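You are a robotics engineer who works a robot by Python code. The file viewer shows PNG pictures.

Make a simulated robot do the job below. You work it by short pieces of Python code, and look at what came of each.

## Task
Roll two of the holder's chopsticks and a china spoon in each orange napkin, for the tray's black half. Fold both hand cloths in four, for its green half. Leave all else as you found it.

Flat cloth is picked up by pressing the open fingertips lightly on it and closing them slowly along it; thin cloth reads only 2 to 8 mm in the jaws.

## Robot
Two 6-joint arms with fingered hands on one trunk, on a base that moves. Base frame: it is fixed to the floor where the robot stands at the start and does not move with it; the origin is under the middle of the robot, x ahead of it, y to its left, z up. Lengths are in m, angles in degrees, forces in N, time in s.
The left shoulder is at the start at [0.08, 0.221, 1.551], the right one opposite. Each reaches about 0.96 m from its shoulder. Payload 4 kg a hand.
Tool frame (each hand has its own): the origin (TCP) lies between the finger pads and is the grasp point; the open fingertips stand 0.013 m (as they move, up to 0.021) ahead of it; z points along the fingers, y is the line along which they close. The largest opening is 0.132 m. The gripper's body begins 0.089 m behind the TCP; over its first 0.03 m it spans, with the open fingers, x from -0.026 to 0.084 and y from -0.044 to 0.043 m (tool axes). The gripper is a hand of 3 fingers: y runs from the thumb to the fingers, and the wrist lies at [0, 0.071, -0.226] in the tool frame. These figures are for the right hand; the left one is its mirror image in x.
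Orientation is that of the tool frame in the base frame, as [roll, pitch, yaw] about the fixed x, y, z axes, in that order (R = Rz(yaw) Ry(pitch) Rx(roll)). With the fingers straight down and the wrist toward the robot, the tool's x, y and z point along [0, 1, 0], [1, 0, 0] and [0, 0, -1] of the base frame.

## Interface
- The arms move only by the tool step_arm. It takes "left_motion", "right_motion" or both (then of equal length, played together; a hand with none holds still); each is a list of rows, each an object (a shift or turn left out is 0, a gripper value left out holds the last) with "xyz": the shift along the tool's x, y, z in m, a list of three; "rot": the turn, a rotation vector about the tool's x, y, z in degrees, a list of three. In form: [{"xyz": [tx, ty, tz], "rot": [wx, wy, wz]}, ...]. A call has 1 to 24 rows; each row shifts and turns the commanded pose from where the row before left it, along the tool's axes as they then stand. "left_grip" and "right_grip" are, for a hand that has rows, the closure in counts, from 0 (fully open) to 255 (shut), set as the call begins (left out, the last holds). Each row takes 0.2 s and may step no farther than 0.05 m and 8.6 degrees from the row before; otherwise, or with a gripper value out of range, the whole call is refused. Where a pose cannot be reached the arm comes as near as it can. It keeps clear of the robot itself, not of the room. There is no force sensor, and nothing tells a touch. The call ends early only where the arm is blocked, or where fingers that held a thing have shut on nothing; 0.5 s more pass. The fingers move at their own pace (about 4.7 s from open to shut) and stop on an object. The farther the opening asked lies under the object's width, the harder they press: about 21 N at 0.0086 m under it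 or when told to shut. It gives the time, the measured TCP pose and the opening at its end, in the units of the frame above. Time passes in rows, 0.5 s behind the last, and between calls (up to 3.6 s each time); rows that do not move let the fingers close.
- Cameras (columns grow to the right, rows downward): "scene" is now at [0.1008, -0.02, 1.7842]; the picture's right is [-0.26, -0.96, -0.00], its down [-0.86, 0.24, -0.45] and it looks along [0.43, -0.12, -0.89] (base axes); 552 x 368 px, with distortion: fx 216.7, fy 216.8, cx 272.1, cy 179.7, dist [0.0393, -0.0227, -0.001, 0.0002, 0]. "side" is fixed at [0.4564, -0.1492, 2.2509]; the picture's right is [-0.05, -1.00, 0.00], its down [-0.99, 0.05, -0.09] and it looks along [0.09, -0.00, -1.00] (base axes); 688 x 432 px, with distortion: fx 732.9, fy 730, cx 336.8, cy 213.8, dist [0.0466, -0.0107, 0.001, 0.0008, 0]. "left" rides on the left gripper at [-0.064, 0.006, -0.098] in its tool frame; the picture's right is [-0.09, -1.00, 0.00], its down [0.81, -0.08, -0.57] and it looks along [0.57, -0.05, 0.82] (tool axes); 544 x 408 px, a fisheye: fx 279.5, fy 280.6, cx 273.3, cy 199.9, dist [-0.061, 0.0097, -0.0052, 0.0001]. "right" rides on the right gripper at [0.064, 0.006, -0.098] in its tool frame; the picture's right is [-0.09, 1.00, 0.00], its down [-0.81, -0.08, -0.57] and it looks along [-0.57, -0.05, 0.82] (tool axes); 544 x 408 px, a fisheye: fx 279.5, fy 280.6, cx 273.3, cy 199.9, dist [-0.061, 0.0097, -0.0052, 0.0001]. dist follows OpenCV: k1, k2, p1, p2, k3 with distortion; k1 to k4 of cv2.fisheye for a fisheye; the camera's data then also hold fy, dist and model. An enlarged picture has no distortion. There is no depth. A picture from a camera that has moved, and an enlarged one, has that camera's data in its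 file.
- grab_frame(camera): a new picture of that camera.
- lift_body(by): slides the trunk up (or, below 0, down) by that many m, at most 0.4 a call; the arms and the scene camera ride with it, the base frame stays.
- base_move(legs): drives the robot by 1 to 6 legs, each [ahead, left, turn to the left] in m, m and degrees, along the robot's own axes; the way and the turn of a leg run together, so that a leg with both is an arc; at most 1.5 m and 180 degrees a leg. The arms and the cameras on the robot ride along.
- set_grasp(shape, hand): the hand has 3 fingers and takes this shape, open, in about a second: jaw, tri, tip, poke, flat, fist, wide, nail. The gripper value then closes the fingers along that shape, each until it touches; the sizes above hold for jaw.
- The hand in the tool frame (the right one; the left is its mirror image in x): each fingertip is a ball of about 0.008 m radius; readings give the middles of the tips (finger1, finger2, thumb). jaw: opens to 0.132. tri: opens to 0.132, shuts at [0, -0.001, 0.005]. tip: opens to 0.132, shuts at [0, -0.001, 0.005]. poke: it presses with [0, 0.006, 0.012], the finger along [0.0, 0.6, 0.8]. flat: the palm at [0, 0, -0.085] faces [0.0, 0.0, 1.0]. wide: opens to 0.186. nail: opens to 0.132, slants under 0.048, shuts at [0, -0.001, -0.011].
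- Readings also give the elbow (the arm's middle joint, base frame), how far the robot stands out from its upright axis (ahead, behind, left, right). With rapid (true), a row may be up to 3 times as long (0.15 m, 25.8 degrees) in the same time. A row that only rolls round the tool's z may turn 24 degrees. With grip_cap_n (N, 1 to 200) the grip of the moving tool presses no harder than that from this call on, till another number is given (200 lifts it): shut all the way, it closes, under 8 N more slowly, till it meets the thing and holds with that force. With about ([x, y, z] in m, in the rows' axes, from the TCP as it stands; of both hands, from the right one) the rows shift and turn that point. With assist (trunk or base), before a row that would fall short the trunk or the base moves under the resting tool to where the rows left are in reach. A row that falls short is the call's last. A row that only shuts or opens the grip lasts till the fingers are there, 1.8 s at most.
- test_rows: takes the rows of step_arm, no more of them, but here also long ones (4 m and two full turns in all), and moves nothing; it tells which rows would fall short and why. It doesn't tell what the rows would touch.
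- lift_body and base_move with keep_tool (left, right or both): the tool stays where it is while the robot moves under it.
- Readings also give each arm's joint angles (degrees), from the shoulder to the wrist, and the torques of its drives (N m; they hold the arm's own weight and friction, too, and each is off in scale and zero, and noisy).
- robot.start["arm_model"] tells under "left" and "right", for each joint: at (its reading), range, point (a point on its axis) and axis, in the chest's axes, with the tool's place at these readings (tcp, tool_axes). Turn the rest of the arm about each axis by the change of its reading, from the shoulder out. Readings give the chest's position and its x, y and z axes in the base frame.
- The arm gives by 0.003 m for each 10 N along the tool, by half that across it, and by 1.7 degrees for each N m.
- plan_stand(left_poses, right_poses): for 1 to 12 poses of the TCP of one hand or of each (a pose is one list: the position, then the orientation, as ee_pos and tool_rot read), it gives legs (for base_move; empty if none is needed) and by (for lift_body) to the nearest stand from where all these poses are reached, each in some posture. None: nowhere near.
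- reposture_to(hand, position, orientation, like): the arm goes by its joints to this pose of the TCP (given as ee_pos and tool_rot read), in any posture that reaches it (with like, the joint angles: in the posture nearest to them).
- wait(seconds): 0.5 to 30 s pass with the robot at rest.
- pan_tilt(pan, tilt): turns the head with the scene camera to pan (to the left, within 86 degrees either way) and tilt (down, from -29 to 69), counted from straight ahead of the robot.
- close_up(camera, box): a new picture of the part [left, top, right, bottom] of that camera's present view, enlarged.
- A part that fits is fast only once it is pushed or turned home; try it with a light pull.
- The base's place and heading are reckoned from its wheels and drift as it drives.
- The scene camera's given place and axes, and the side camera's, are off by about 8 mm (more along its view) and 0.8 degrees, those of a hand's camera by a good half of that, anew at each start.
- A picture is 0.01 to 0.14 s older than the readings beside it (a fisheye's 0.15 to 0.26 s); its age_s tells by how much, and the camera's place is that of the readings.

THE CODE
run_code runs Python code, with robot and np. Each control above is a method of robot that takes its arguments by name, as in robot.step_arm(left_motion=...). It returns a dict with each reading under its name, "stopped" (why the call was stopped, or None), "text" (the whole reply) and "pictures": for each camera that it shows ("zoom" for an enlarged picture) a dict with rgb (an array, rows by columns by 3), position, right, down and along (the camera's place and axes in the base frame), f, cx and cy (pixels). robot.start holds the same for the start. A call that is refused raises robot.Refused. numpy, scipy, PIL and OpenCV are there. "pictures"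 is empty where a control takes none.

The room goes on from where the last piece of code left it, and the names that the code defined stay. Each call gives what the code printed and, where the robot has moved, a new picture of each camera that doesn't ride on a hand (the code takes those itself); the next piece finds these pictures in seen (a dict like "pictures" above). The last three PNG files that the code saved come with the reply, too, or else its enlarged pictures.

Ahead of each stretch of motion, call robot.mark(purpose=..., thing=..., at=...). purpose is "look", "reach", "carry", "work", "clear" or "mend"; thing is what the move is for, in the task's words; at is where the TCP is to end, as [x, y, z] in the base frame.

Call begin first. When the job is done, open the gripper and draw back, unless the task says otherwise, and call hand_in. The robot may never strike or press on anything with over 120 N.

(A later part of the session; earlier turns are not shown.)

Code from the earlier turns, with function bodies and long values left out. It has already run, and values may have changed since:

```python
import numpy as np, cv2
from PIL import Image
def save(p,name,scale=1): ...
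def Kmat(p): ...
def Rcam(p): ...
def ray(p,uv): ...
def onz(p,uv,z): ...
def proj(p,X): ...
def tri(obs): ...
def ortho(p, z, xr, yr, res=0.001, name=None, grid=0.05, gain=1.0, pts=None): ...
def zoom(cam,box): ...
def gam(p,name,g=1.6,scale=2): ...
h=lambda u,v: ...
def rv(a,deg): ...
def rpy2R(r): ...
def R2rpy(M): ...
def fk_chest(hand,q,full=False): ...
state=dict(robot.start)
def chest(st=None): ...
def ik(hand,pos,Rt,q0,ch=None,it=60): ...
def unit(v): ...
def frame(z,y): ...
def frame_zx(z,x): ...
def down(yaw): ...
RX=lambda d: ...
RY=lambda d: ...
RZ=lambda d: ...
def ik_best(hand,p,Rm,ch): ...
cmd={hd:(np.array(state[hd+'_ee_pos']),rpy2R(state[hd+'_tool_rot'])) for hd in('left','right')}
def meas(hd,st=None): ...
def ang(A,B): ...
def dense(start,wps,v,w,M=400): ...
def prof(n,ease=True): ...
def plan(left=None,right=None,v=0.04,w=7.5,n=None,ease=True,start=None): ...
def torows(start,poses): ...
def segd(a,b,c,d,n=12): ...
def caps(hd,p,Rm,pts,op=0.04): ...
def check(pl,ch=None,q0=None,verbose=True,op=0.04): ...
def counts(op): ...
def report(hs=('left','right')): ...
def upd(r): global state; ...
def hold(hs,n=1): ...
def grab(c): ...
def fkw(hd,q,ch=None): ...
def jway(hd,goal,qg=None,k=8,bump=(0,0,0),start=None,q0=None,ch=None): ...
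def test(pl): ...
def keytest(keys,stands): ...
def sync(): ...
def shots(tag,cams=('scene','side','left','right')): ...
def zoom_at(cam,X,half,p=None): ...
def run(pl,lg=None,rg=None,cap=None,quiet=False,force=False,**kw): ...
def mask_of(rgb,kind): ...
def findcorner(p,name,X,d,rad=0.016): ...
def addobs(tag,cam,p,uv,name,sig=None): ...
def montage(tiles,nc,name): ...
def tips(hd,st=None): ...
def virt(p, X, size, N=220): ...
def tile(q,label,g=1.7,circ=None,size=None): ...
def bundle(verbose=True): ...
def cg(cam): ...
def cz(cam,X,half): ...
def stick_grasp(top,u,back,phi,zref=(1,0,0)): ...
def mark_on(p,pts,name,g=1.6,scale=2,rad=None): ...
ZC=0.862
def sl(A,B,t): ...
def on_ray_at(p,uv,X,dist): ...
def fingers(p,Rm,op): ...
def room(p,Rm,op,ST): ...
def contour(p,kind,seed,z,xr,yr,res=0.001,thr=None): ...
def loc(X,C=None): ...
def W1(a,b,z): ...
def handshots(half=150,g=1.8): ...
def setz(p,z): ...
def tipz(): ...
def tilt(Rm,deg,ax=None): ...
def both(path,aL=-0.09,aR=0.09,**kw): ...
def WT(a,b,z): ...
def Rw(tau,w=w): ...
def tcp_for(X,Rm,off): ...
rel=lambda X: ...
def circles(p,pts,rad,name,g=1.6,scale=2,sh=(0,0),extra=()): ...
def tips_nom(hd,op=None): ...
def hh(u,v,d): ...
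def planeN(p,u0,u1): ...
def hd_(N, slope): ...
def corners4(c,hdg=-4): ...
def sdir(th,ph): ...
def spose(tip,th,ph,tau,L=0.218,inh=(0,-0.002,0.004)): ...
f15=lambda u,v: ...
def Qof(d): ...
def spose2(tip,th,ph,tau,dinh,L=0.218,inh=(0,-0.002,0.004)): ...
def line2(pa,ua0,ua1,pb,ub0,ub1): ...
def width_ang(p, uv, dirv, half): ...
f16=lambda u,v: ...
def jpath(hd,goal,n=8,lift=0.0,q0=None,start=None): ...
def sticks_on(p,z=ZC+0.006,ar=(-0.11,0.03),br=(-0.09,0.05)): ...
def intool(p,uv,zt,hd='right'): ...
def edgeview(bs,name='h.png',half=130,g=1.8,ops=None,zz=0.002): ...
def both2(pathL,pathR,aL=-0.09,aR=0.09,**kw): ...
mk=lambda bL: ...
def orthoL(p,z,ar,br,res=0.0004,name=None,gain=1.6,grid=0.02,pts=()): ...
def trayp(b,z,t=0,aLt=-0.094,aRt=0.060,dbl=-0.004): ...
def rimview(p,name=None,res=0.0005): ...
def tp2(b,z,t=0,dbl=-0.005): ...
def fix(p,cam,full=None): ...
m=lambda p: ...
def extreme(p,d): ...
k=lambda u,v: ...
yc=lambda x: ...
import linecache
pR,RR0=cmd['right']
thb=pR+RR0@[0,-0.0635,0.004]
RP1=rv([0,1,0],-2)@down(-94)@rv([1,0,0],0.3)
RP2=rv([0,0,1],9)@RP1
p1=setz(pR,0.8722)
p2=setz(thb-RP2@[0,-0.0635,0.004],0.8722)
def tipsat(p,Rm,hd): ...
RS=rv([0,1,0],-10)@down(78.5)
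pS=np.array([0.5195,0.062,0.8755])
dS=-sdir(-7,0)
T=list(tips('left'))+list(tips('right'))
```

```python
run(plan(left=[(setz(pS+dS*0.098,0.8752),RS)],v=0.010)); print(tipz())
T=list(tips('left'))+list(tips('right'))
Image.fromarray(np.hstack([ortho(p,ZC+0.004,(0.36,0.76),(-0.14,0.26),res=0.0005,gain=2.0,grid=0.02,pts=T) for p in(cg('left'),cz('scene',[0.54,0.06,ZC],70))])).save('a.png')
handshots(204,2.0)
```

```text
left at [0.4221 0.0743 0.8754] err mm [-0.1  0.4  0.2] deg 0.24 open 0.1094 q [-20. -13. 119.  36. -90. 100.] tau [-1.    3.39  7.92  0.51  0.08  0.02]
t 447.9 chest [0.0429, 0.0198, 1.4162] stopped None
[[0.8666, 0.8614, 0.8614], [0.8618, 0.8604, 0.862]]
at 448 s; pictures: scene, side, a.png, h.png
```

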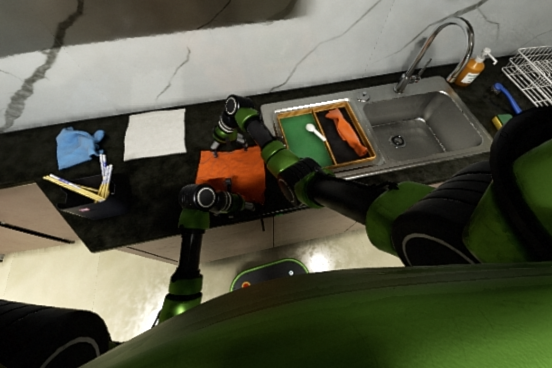

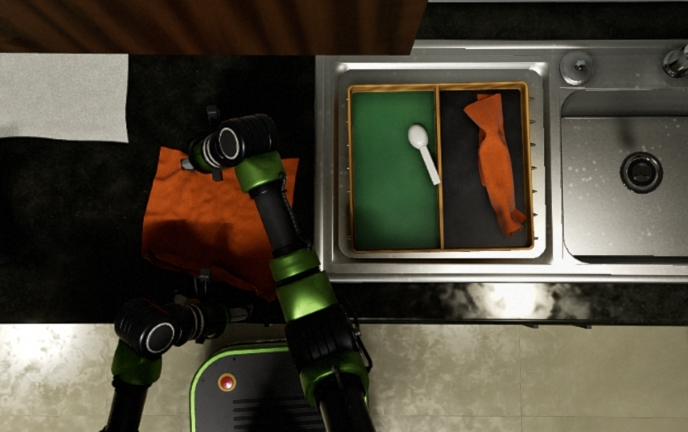

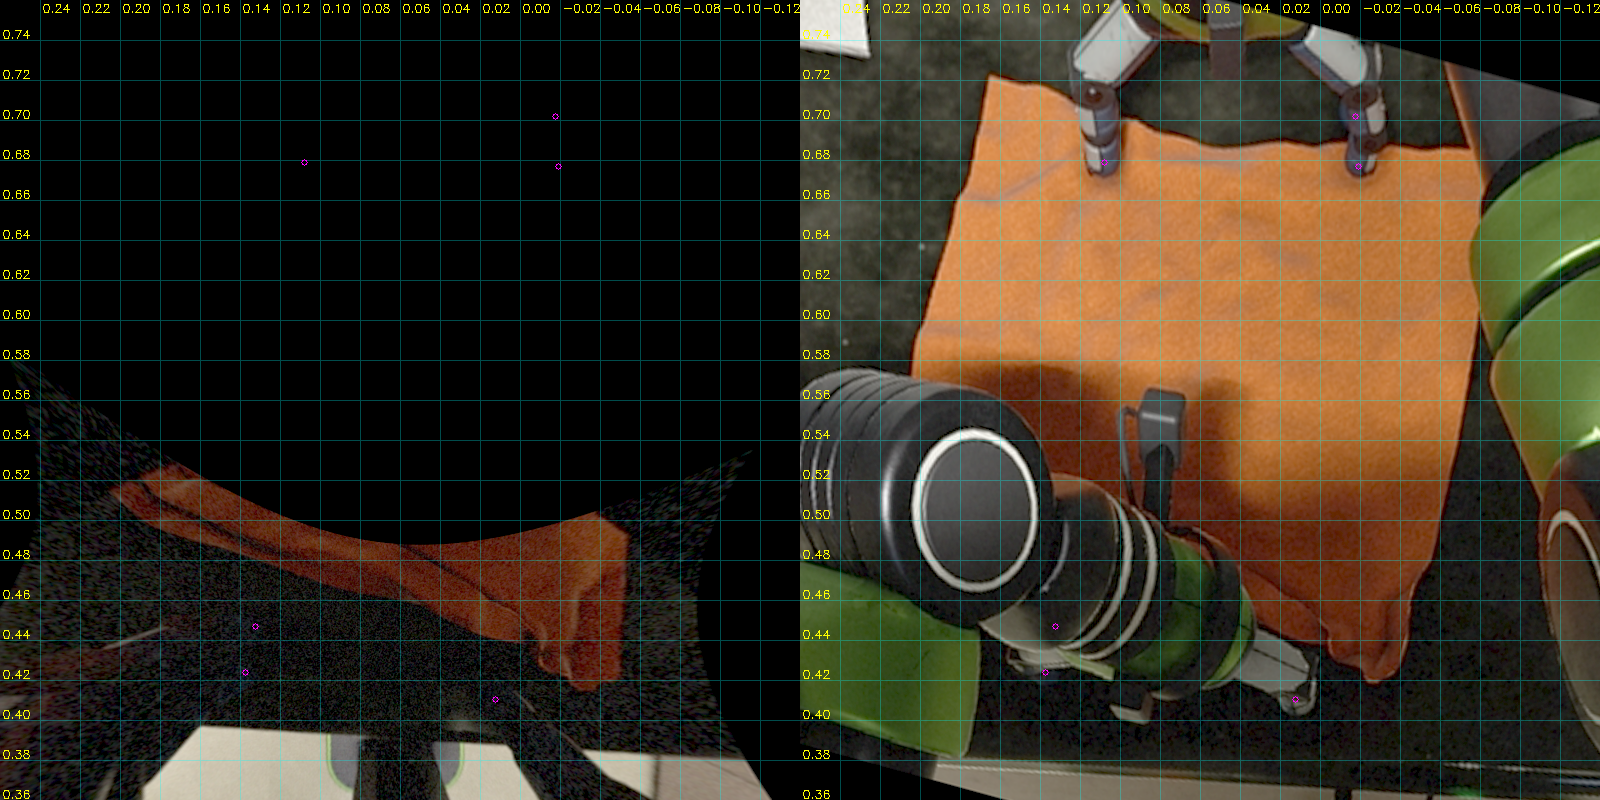

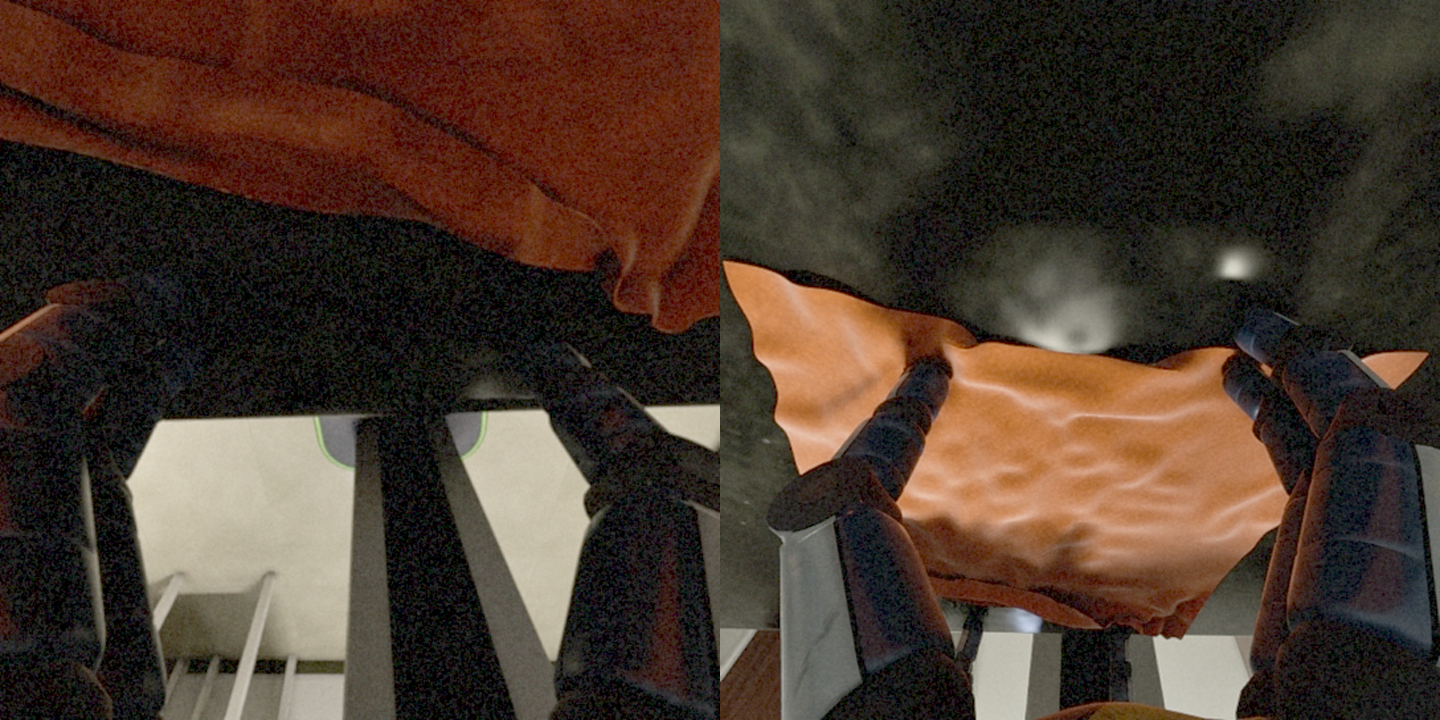

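```python
RS=rv([0,1,0],-10)@down(74)@rv([1,0,0],0.6)
p0=cmd['left'][0]; pS=np.array([0.508,0.122,0.890])
robot.mark(purpose='reach',thing='left part of the second napkin\'s hem',at=pS.round(3).tolist())
pl=plan(left=[(p0+[0.004,0.004,0.018],cmd['left'][1]),(pS+[-0.02,-0.008,0.008],RS),(pS,RS)],v=0.022); check({**pl,'right':[cmd['right']]*len(pl['left'])},op=0.11)
run(pl); print(tipz())
T=list(tips('left'))
Image.fromarray(np.hstack([ortho(p,ZC+0.003,(0.40,0.62),(-0.06,0.26),res=0.0004,gain=2.2,grid=0.02,pts=T) for p in(cg('left'),cg('right'))])).save('a.png')
handshots(204,2.0); gam(cg('left'),'b.png',2.0,2)
```

```text
left 7 rows; ik err 0.0000 0.0 qmin [ -19.  -12.  109.   36. -103.   89.] qmax [ -8.  -0. 120.  40. -92. 101.] end [  -8.   -0.  109.   40. -102.   89.] dq 3.0
   near: {}
right 7 rows; ik err 0.0000 0.0 qmin [-17.  35.  56.  40. -81.  98.] qmax [-17.  35.  56.  40. -81.  98.] end [-17.  35.  56.  40. -81.  98.] dq 0.0
   near: {}
   arm-arm 0.076 ('cam', 'palm', 6)
left at [0.5077 0.1223 0.89  ] err mm [-0.3  0.3  0. ] deg 0.23 open 0.1094 q [  -8.   -1.  110.   40. -102.   89.] tau [-0.74  8.8   8.9   0.51  0.33  0.04]
t 449.8 chest [0.0436, 0.0196, 1.4162] stopped None
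[[0.8813, 0.8763, 0.8758], [0.8614, 0.86, 0.8616]]
at 450 s; pictures: scene, side, a.png, h.png, b.png
```

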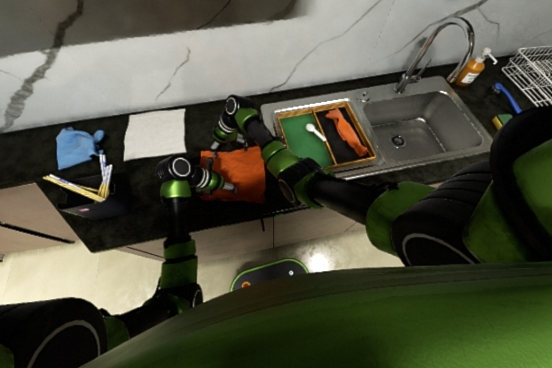

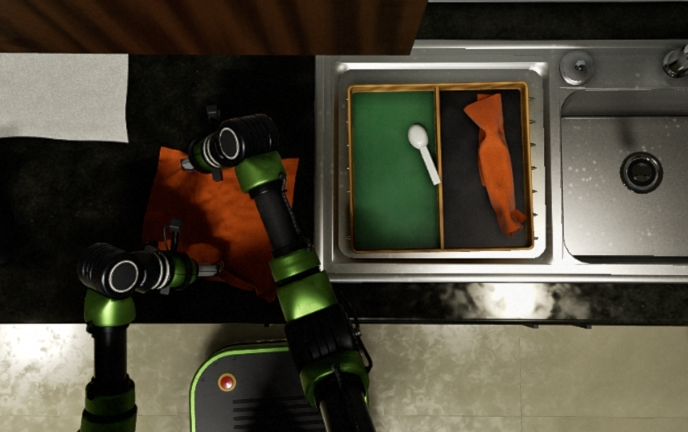

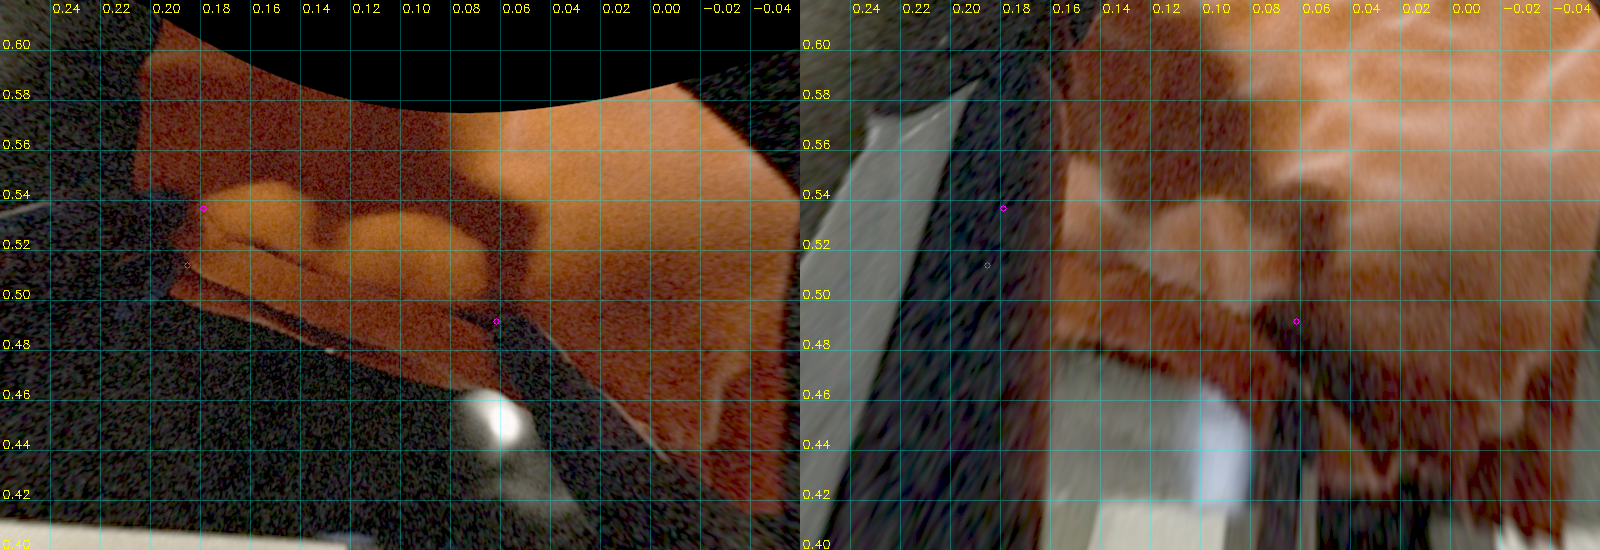

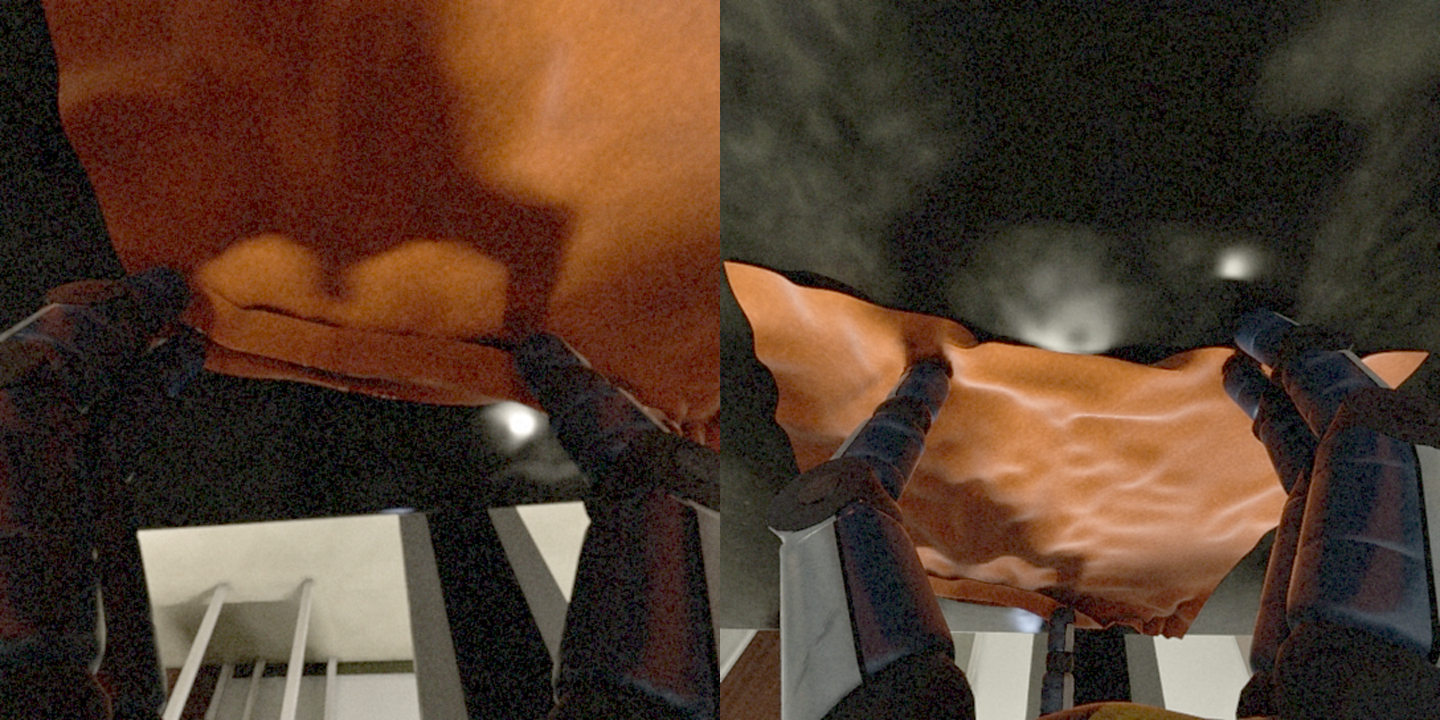

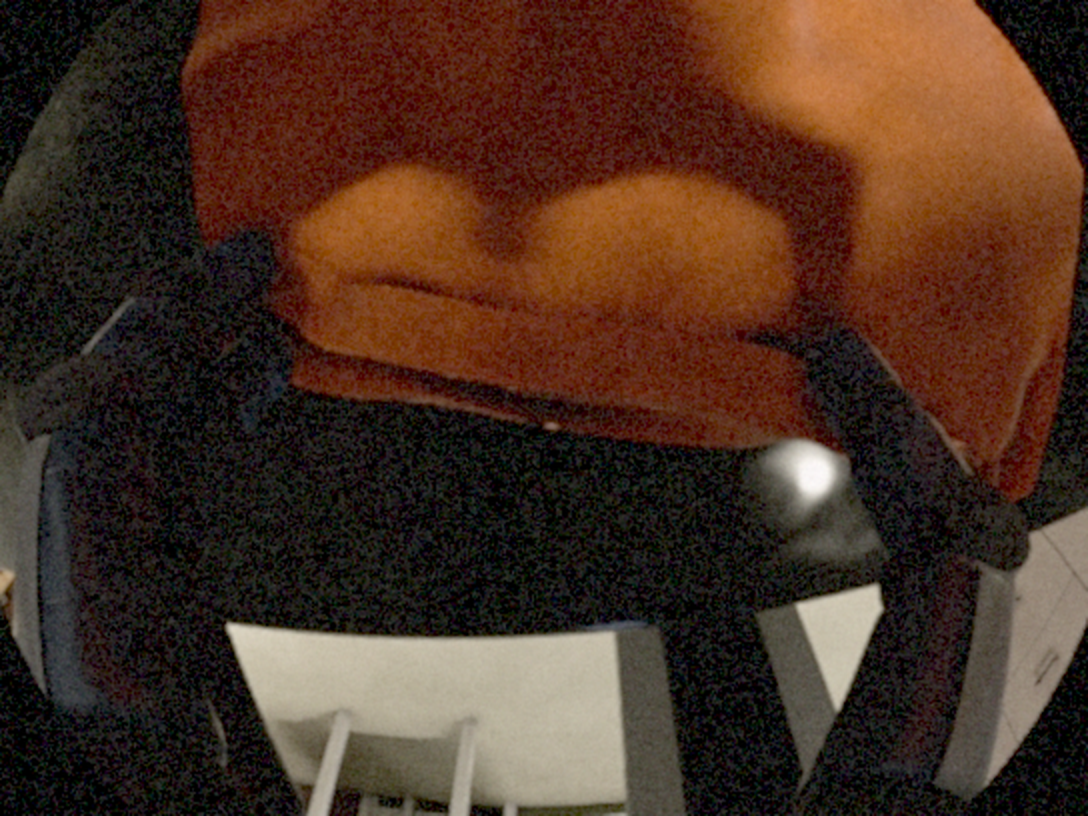

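```python
sync(); cmd['right']=(p2,RP2)
RS=rv(sdir(-23,0)@np.array([[0,1,0],[-1,0,0],[0,0,1]]),-10)@down(67)@rv([1,0,0],0.9)
pS=np.array([0.508,0.116,0.8746]); print((tipsat(pS,RS,'left')-[0,0,0.008]).round(4))
run(plan(left=[(setz(pS,0.882),RS),(pS,RS)],n=4,ease=False)); print(tipz())
dS=-sdir(-7,0)
robot.mark(purpose='work',thing='stroke the second napkin\'s hem open',at=(pS+dS*0.09).round(3).tolist())
run(plan(left=[(pS+dS*0.06,RS)],v=0.009)); print(tipz())
T=list(tips('left'))
Image.fromarray(np.hstack([ortho(p,ZC+0.003,(0.38,0.62),(-0.06,0.26),res=0.0004,gain=2.2,grid=0.02,pts=T) for p in(cg('left'),cg('right'))])).save('a.png')
gam(cg('left'),'b.png',2.0,2)
```

```text
[[0.5439 0.1678 0.8628]
 [0.5222 0.1769 0.8576]
 [0.4839 0.0575 0.8637]]
left at [0.5079 0.1156 0.8769] err mm [-0.1 -0.4  2.3] deg 0.43 open 0.1091 q [  -6.    1.  105.   43. -105.   82.] tau [-1.2   7.21  6.34  0.21  0.17  0.1 ]
t 451.1 chest [0.0428, 0.0193, 1.4164] stopped None
[[0.8655, 0.8621, 0.8655], [0.8617, 0.8603, 0.8621]]
left at [0.4498 0.1237 0.877 ] err mm [1.4 0.4 2.4] deg 0.71 open 0.1097 q [  -6.   -8.  115.   43. -106.   82.] tau [-1.05  2.22  7.38  0.37 -0.19  0.43]
t 453.4 chest [0.0429, 0.0195, 1.4163] stopped None
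[[0.8658, 0.8602, 0.8654], [0.8615, 0.8601, 0.8619]]
at 453 s; pictures: scene, side, a.png, b.png
```

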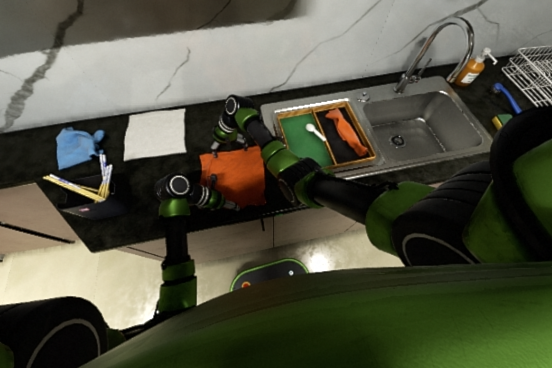

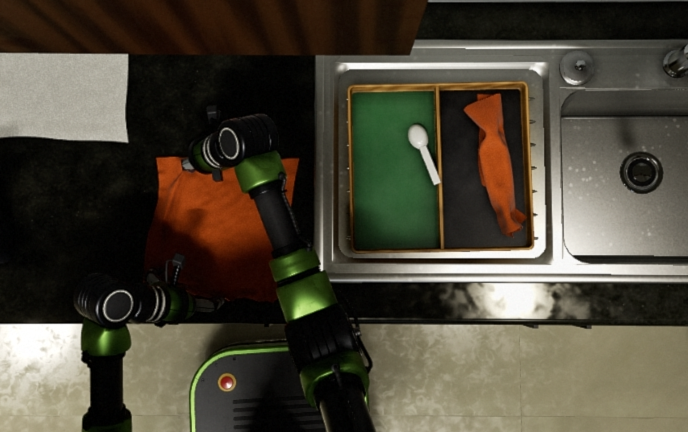

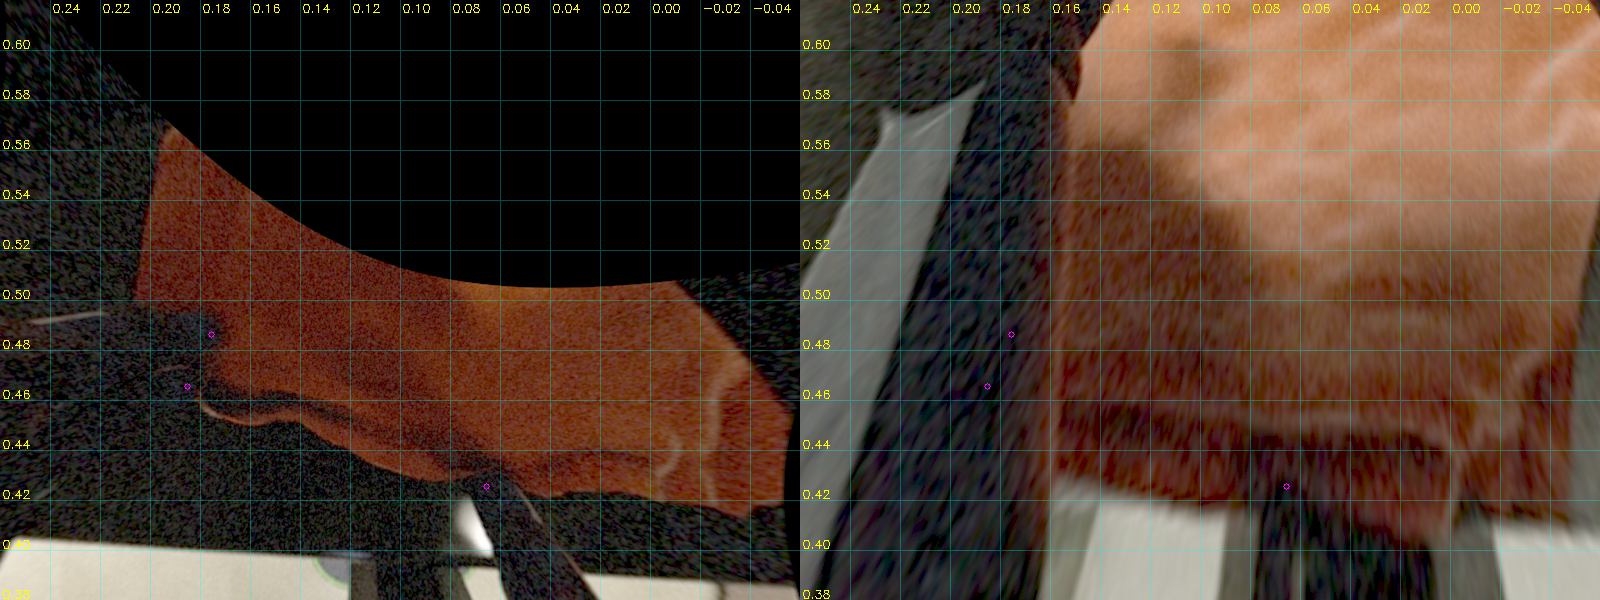

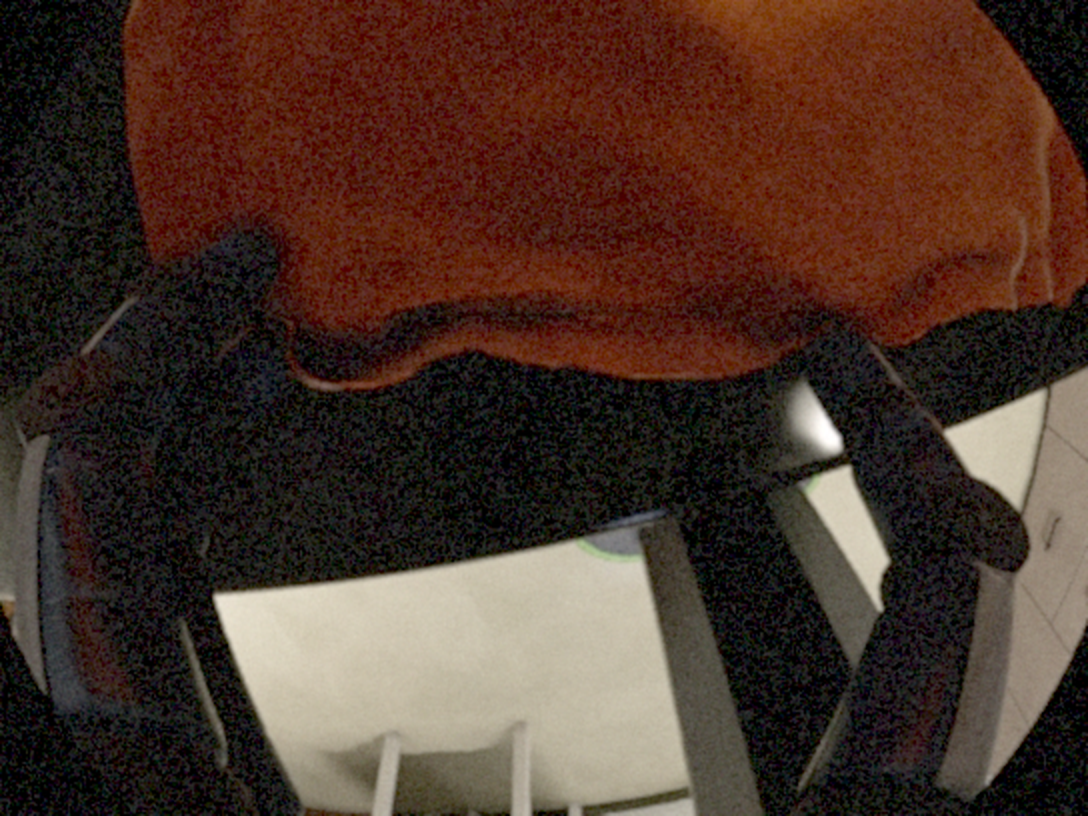

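```python
run(plan(left=[(setz(pS+dS*0.066,0.8766),RS),(setz(pS+dS*0.092,0.8768),RS)],v=0.010),quiet=True)
robot.mark(purpose='clear',thing='second napkin',at=[0.47,0.27,0.97])
pL=cmd['left'][0]; pR,RR0=cmd['right']
pl=plan(left=[(pL+[-0.004,0.002,0.02],RS),([0.44,0.20,0.93],down(80)),([0.49,0.27,0.95],down(95))],right=[(pR+[0,0,0.022],RR0),([0.67,-0.06,0.93],down(-100)),([0.63,-0.19,0.945],down(-120))],n=12); check(pl,op=0.08); test(pl)
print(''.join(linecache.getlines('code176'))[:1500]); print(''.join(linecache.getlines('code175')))
```

```text
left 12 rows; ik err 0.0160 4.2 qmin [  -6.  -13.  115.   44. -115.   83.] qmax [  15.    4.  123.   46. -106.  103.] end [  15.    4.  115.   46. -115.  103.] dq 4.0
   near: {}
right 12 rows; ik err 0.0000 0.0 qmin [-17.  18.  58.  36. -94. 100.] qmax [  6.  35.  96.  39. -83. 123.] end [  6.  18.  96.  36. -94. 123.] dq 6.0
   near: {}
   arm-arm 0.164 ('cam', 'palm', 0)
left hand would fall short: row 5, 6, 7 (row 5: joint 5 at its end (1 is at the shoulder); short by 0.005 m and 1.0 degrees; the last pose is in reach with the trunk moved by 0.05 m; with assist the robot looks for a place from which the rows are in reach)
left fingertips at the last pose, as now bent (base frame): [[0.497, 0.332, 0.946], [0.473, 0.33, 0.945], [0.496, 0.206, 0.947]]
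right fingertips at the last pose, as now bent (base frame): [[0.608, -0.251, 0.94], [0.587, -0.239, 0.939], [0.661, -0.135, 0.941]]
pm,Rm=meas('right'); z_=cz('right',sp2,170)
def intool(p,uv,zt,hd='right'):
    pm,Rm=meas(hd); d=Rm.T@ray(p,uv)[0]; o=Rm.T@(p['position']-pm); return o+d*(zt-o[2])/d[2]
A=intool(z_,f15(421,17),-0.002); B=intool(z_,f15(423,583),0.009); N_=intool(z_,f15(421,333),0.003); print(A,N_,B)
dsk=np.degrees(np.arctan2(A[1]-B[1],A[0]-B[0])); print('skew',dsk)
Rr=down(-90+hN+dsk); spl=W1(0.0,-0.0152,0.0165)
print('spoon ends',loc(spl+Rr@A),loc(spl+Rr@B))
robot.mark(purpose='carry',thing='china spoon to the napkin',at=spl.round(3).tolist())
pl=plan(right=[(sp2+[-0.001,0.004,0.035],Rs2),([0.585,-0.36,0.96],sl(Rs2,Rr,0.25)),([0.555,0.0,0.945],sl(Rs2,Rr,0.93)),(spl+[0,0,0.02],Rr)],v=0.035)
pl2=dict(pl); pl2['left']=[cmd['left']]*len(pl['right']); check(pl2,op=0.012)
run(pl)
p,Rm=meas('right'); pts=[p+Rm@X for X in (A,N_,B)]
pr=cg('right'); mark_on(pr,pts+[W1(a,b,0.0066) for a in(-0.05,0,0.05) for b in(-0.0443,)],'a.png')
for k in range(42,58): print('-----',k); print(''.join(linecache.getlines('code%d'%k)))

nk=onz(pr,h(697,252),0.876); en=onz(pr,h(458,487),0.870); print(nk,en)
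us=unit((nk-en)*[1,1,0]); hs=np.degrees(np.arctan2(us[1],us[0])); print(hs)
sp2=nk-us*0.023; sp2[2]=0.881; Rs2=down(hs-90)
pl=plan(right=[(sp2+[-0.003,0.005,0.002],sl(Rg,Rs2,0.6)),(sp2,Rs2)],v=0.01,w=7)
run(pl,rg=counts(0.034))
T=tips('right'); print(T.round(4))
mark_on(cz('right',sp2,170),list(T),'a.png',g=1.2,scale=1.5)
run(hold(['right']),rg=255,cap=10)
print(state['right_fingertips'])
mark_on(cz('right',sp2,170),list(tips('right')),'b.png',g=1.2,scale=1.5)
at 455 s; pictures: scene, side
```

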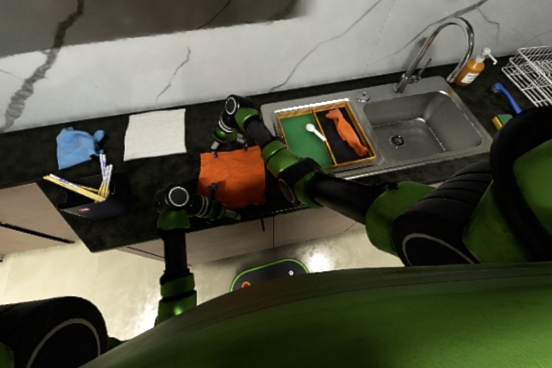

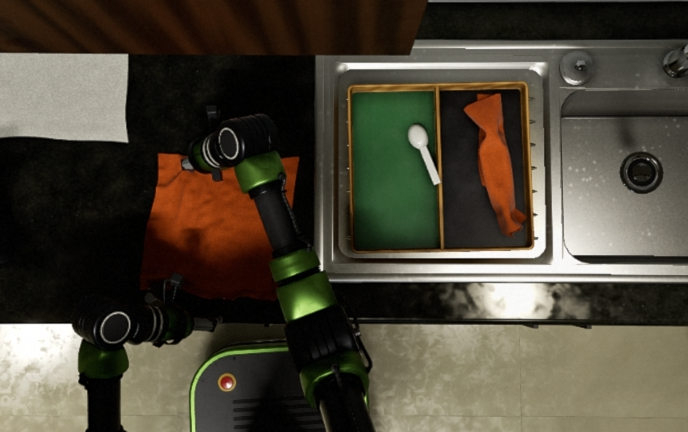

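```python
XS=np.array([0.67,-0.337,0.88])
zs=cz('side',XS,45); zc=cz('scene',XS,22)
gam(zs,'a.png',1.1,2); gam(zc,'b.png',1.1,2)
print(zs['rgb'].shape,zc['rgb'].shape)
```

```text
(433, 688, 3) (372, 552, 3)
at 455 s; pictures: a.png, b.png
```

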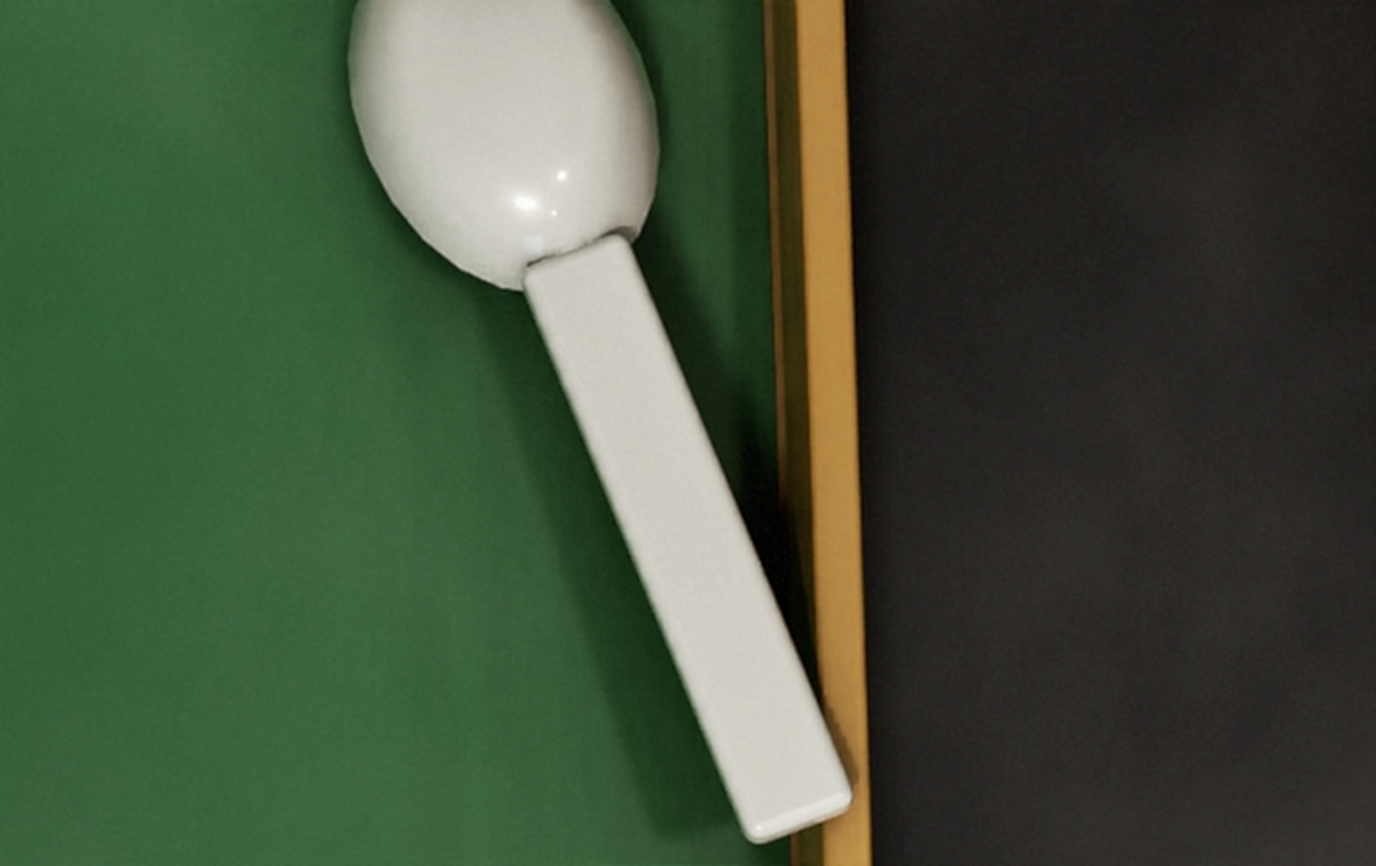

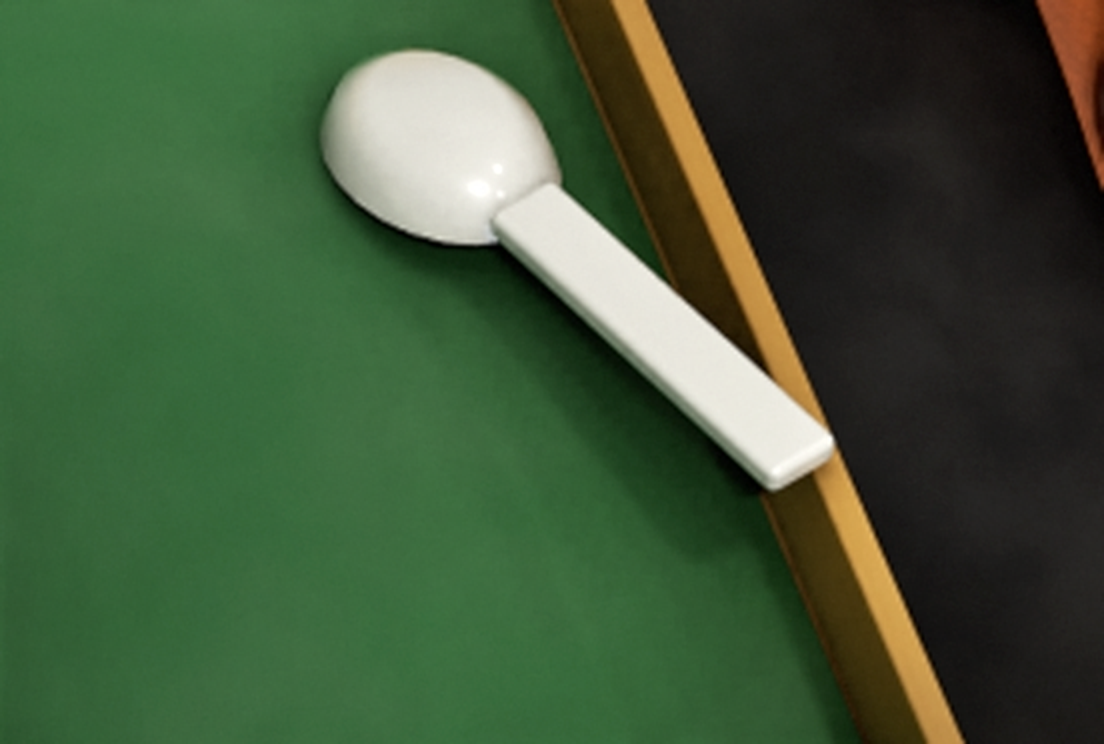

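```python
SP={}
for k_,(u1_,u2_) in {'nl':((528,272),(495,218)),'nr':((625,238),(552,185)),'el':((752,836),(771,482)),'er':((849,798),(832,443))}.items():
    SP[k_],e=tri([(zs,h(*u1_)),(zc,h(*u2_))]); print(k_,SP[k_].round(4),e)
DV=[onz(zs,h(*uv),0.885) for uv in((796,20),(804,330),(819,800))]; print('divider edge',np.round(DV,4))
print('bowl right',onz(zs,h(660,150),0.873).round(4),'bowl left',onz(zs,h(348,70),0.872).round(4))
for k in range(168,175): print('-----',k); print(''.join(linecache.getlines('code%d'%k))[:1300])
```

```text
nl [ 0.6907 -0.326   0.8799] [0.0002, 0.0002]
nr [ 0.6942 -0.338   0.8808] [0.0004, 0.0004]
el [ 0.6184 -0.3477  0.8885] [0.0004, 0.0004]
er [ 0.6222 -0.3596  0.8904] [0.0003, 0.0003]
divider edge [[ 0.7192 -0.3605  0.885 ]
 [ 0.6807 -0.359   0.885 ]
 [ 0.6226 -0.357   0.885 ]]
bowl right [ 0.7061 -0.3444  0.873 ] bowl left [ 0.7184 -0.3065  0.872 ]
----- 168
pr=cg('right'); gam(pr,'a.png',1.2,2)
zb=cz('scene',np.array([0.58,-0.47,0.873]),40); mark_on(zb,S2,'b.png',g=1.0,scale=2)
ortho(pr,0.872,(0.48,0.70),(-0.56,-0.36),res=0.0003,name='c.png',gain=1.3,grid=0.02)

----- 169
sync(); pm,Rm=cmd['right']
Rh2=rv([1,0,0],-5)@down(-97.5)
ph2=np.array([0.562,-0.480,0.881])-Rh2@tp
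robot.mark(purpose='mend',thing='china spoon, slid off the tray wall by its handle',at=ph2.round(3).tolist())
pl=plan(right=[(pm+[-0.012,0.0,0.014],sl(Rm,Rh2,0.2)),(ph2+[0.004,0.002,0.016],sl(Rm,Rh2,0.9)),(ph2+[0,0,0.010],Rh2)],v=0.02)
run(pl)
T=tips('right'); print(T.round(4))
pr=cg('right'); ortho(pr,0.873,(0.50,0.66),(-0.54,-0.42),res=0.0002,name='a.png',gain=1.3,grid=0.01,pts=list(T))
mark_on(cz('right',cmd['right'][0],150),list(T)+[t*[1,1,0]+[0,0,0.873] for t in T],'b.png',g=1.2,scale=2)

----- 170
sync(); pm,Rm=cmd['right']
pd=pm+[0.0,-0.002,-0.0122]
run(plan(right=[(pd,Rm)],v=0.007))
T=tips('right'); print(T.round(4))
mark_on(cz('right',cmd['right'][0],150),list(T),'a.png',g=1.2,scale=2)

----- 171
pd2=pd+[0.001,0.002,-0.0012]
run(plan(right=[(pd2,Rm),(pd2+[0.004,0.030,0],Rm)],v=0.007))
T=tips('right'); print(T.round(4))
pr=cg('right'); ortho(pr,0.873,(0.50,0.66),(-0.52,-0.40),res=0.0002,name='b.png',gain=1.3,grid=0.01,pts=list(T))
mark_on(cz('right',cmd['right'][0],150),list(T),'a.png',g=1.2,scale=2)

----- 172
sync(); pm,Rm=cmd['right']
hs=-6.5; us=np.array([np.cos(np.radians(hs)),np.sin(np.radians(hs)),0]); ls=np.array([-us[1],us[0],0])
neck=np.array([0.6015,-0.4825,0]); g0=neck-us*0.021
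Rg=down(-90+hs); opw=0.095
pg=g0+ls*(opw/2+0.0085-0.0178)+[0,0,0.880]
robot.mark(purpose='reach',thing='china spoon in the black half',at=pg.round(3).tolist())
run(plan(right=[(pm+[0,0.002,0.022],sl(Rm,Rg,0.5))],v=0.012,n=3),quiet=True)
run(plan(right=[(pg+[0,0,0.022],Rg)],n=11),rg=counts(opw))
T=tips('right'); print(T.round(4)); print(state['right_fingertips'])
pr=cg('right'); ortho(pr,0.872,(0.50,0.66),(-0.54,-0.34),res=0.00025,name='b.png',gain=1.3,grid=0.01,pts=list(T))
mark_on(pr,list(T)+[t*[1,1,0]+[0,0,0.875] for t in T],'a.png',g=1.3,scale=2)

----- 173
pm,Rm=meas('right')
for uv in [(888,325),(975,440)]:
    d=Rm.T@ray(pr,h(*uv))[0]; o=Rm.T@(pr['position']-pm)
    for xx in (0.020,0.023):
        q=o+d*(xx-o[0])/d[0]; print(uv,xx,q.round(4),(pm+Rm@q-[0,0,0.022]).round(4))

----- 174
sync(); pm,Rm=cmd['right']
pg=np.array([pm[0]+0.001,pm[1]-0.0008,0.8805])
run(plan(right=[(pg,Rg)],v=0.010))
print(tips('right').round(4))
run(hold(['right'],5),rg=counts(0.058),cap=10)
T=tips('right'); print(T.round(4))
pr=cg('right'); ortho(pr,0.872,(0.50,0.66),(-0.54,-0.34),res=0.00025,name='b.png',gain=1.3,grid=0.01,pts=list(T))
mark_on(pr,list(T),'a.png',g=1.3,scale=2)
at 455 s; pictures: none, as the robot has not moved
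```

```python
Rg=down(-92); fm=np.array([0.698,-0.3492,0.0]); pg=setz(fm-Rg[:,1]*0.0635,0.8885)
pL=cmd['left'][0]; pR,RR0=cmd['right']
RLw=rv([0,1,0],-22)@down(90)
pl=plan(left=[(pL+[0,0.002,0.02],RS),([0.47,0.19,0.93],sl(RS,RLw,0.7)),([0.55,0.255,0.965],RLw)],right=[(pR+[0,0,0.024],RR0),([0.692,-0.08,0.925],Rg),(pg+[0,0.03,0.035],Rg),(pg+[0,0,0.018],Rg)],n=14); check(pl,op=0.11); test(pl)
```

```text
left 14 rows; ik err 0.0000 0.0 qmin [  -6.  -13.  119.   44. -108.   83.] qmax [  13.    0.  125.   45. -102.   86.] end [  13.    0.  119.   45. -103.   86.] dq 3.0
   near: {}
right 14 rows; ik err 0.0000 0.0 qmin [ -17.   32.   58.   39. -103.   83.] qmax [ 15.  37.  70.  41. -83. 104.] end [  15.   37.   58.   40. -102.   83.] dq 4.0
   near: {}
   arm-arm 0.162 ('cam', 'palm', 0)
every row is in reach
left fingertips at the last pose, as now bent (base frame): [[0.564, 0.316, 0.966], [0.542, 0.316, 0.956], [0.552, 0.19, 0.962]]
right fingertips at the last pose, as now bent (base frame): [[0.709, -0.349, 0.902], [0.685, -0.349, 0.901], [0.702, -0.222, 0.903]]
at 455 s; pictures: scene, side
```

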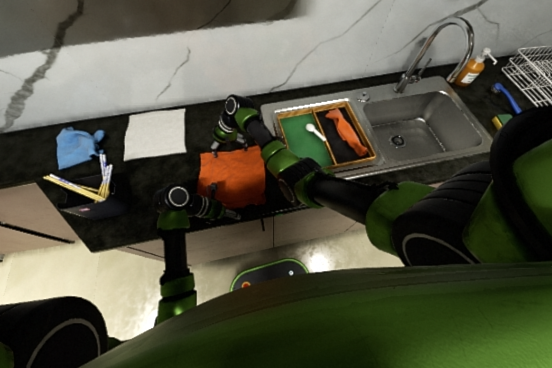

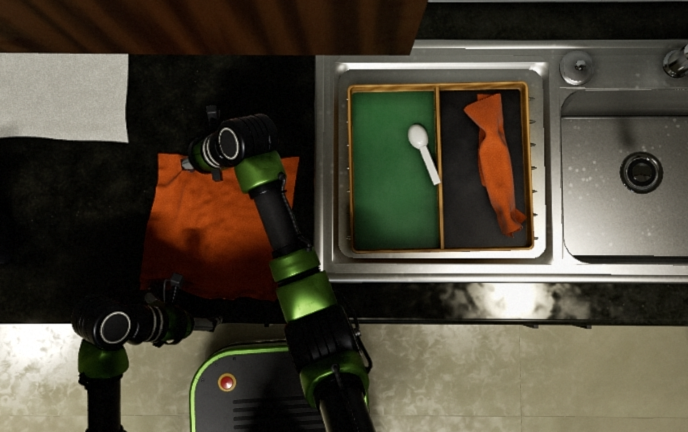

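```python
robot.mark(purpose='reach',thing='china spoon in the green half',at=pg.round(3).tolist())
run(pl,lg=counts(0.02))
T=tips('right'); print(T.round(4))
pr=cg('right'); ortho(pr,0.882,(0.60,0.76),(-0.39,-0.19),res=0.00025,name='b.png',gain=1.2,grid=0.01,pts=list(T)+list(SP.values())+DV)
zd=cz('side',[0.55,0.06,ZC],150); ortho(zd,ZC+0.002,(0.36,0.76),(-0.14,0.26),res=0.0005,name='a.png',gain=2.0,grid=0.02)
mark_on(pr,[setz(t,0.8835) for t in T]+list(SP.values()),'c.png',g=1.2,scale=2)
```

```text
left at [0.5511 0.2543 0.9658] err mm [ 1.1 -0.7  0.8] deg 0.59 open 0.0211 q [  14.    0.  120.   45. -104.   85.] tau [-0.5   7.2   8.99  0.56  0.48  0.08]
right at [ 0.6995 -0.2857  0.907 ] err mm [-0.7  0.   0.5] deg 0.14 open 0.1094 q [  15.   36.   61.   40. -103.   84.] tau [-2.01 28.1  10.71  0.71 -0.58  0.06]
t 459.0 chest [0.0442, 0.0188, 1.4162] stopped None
[[ 0.7097 -0.3496  0.9022]
 [ 0.6854 -0.3481  0.9023]
 [ 0.7022 -0.2223  0.903 ]]
at 459 s; pictures: scene, side, b.png, a.png, c.png
```

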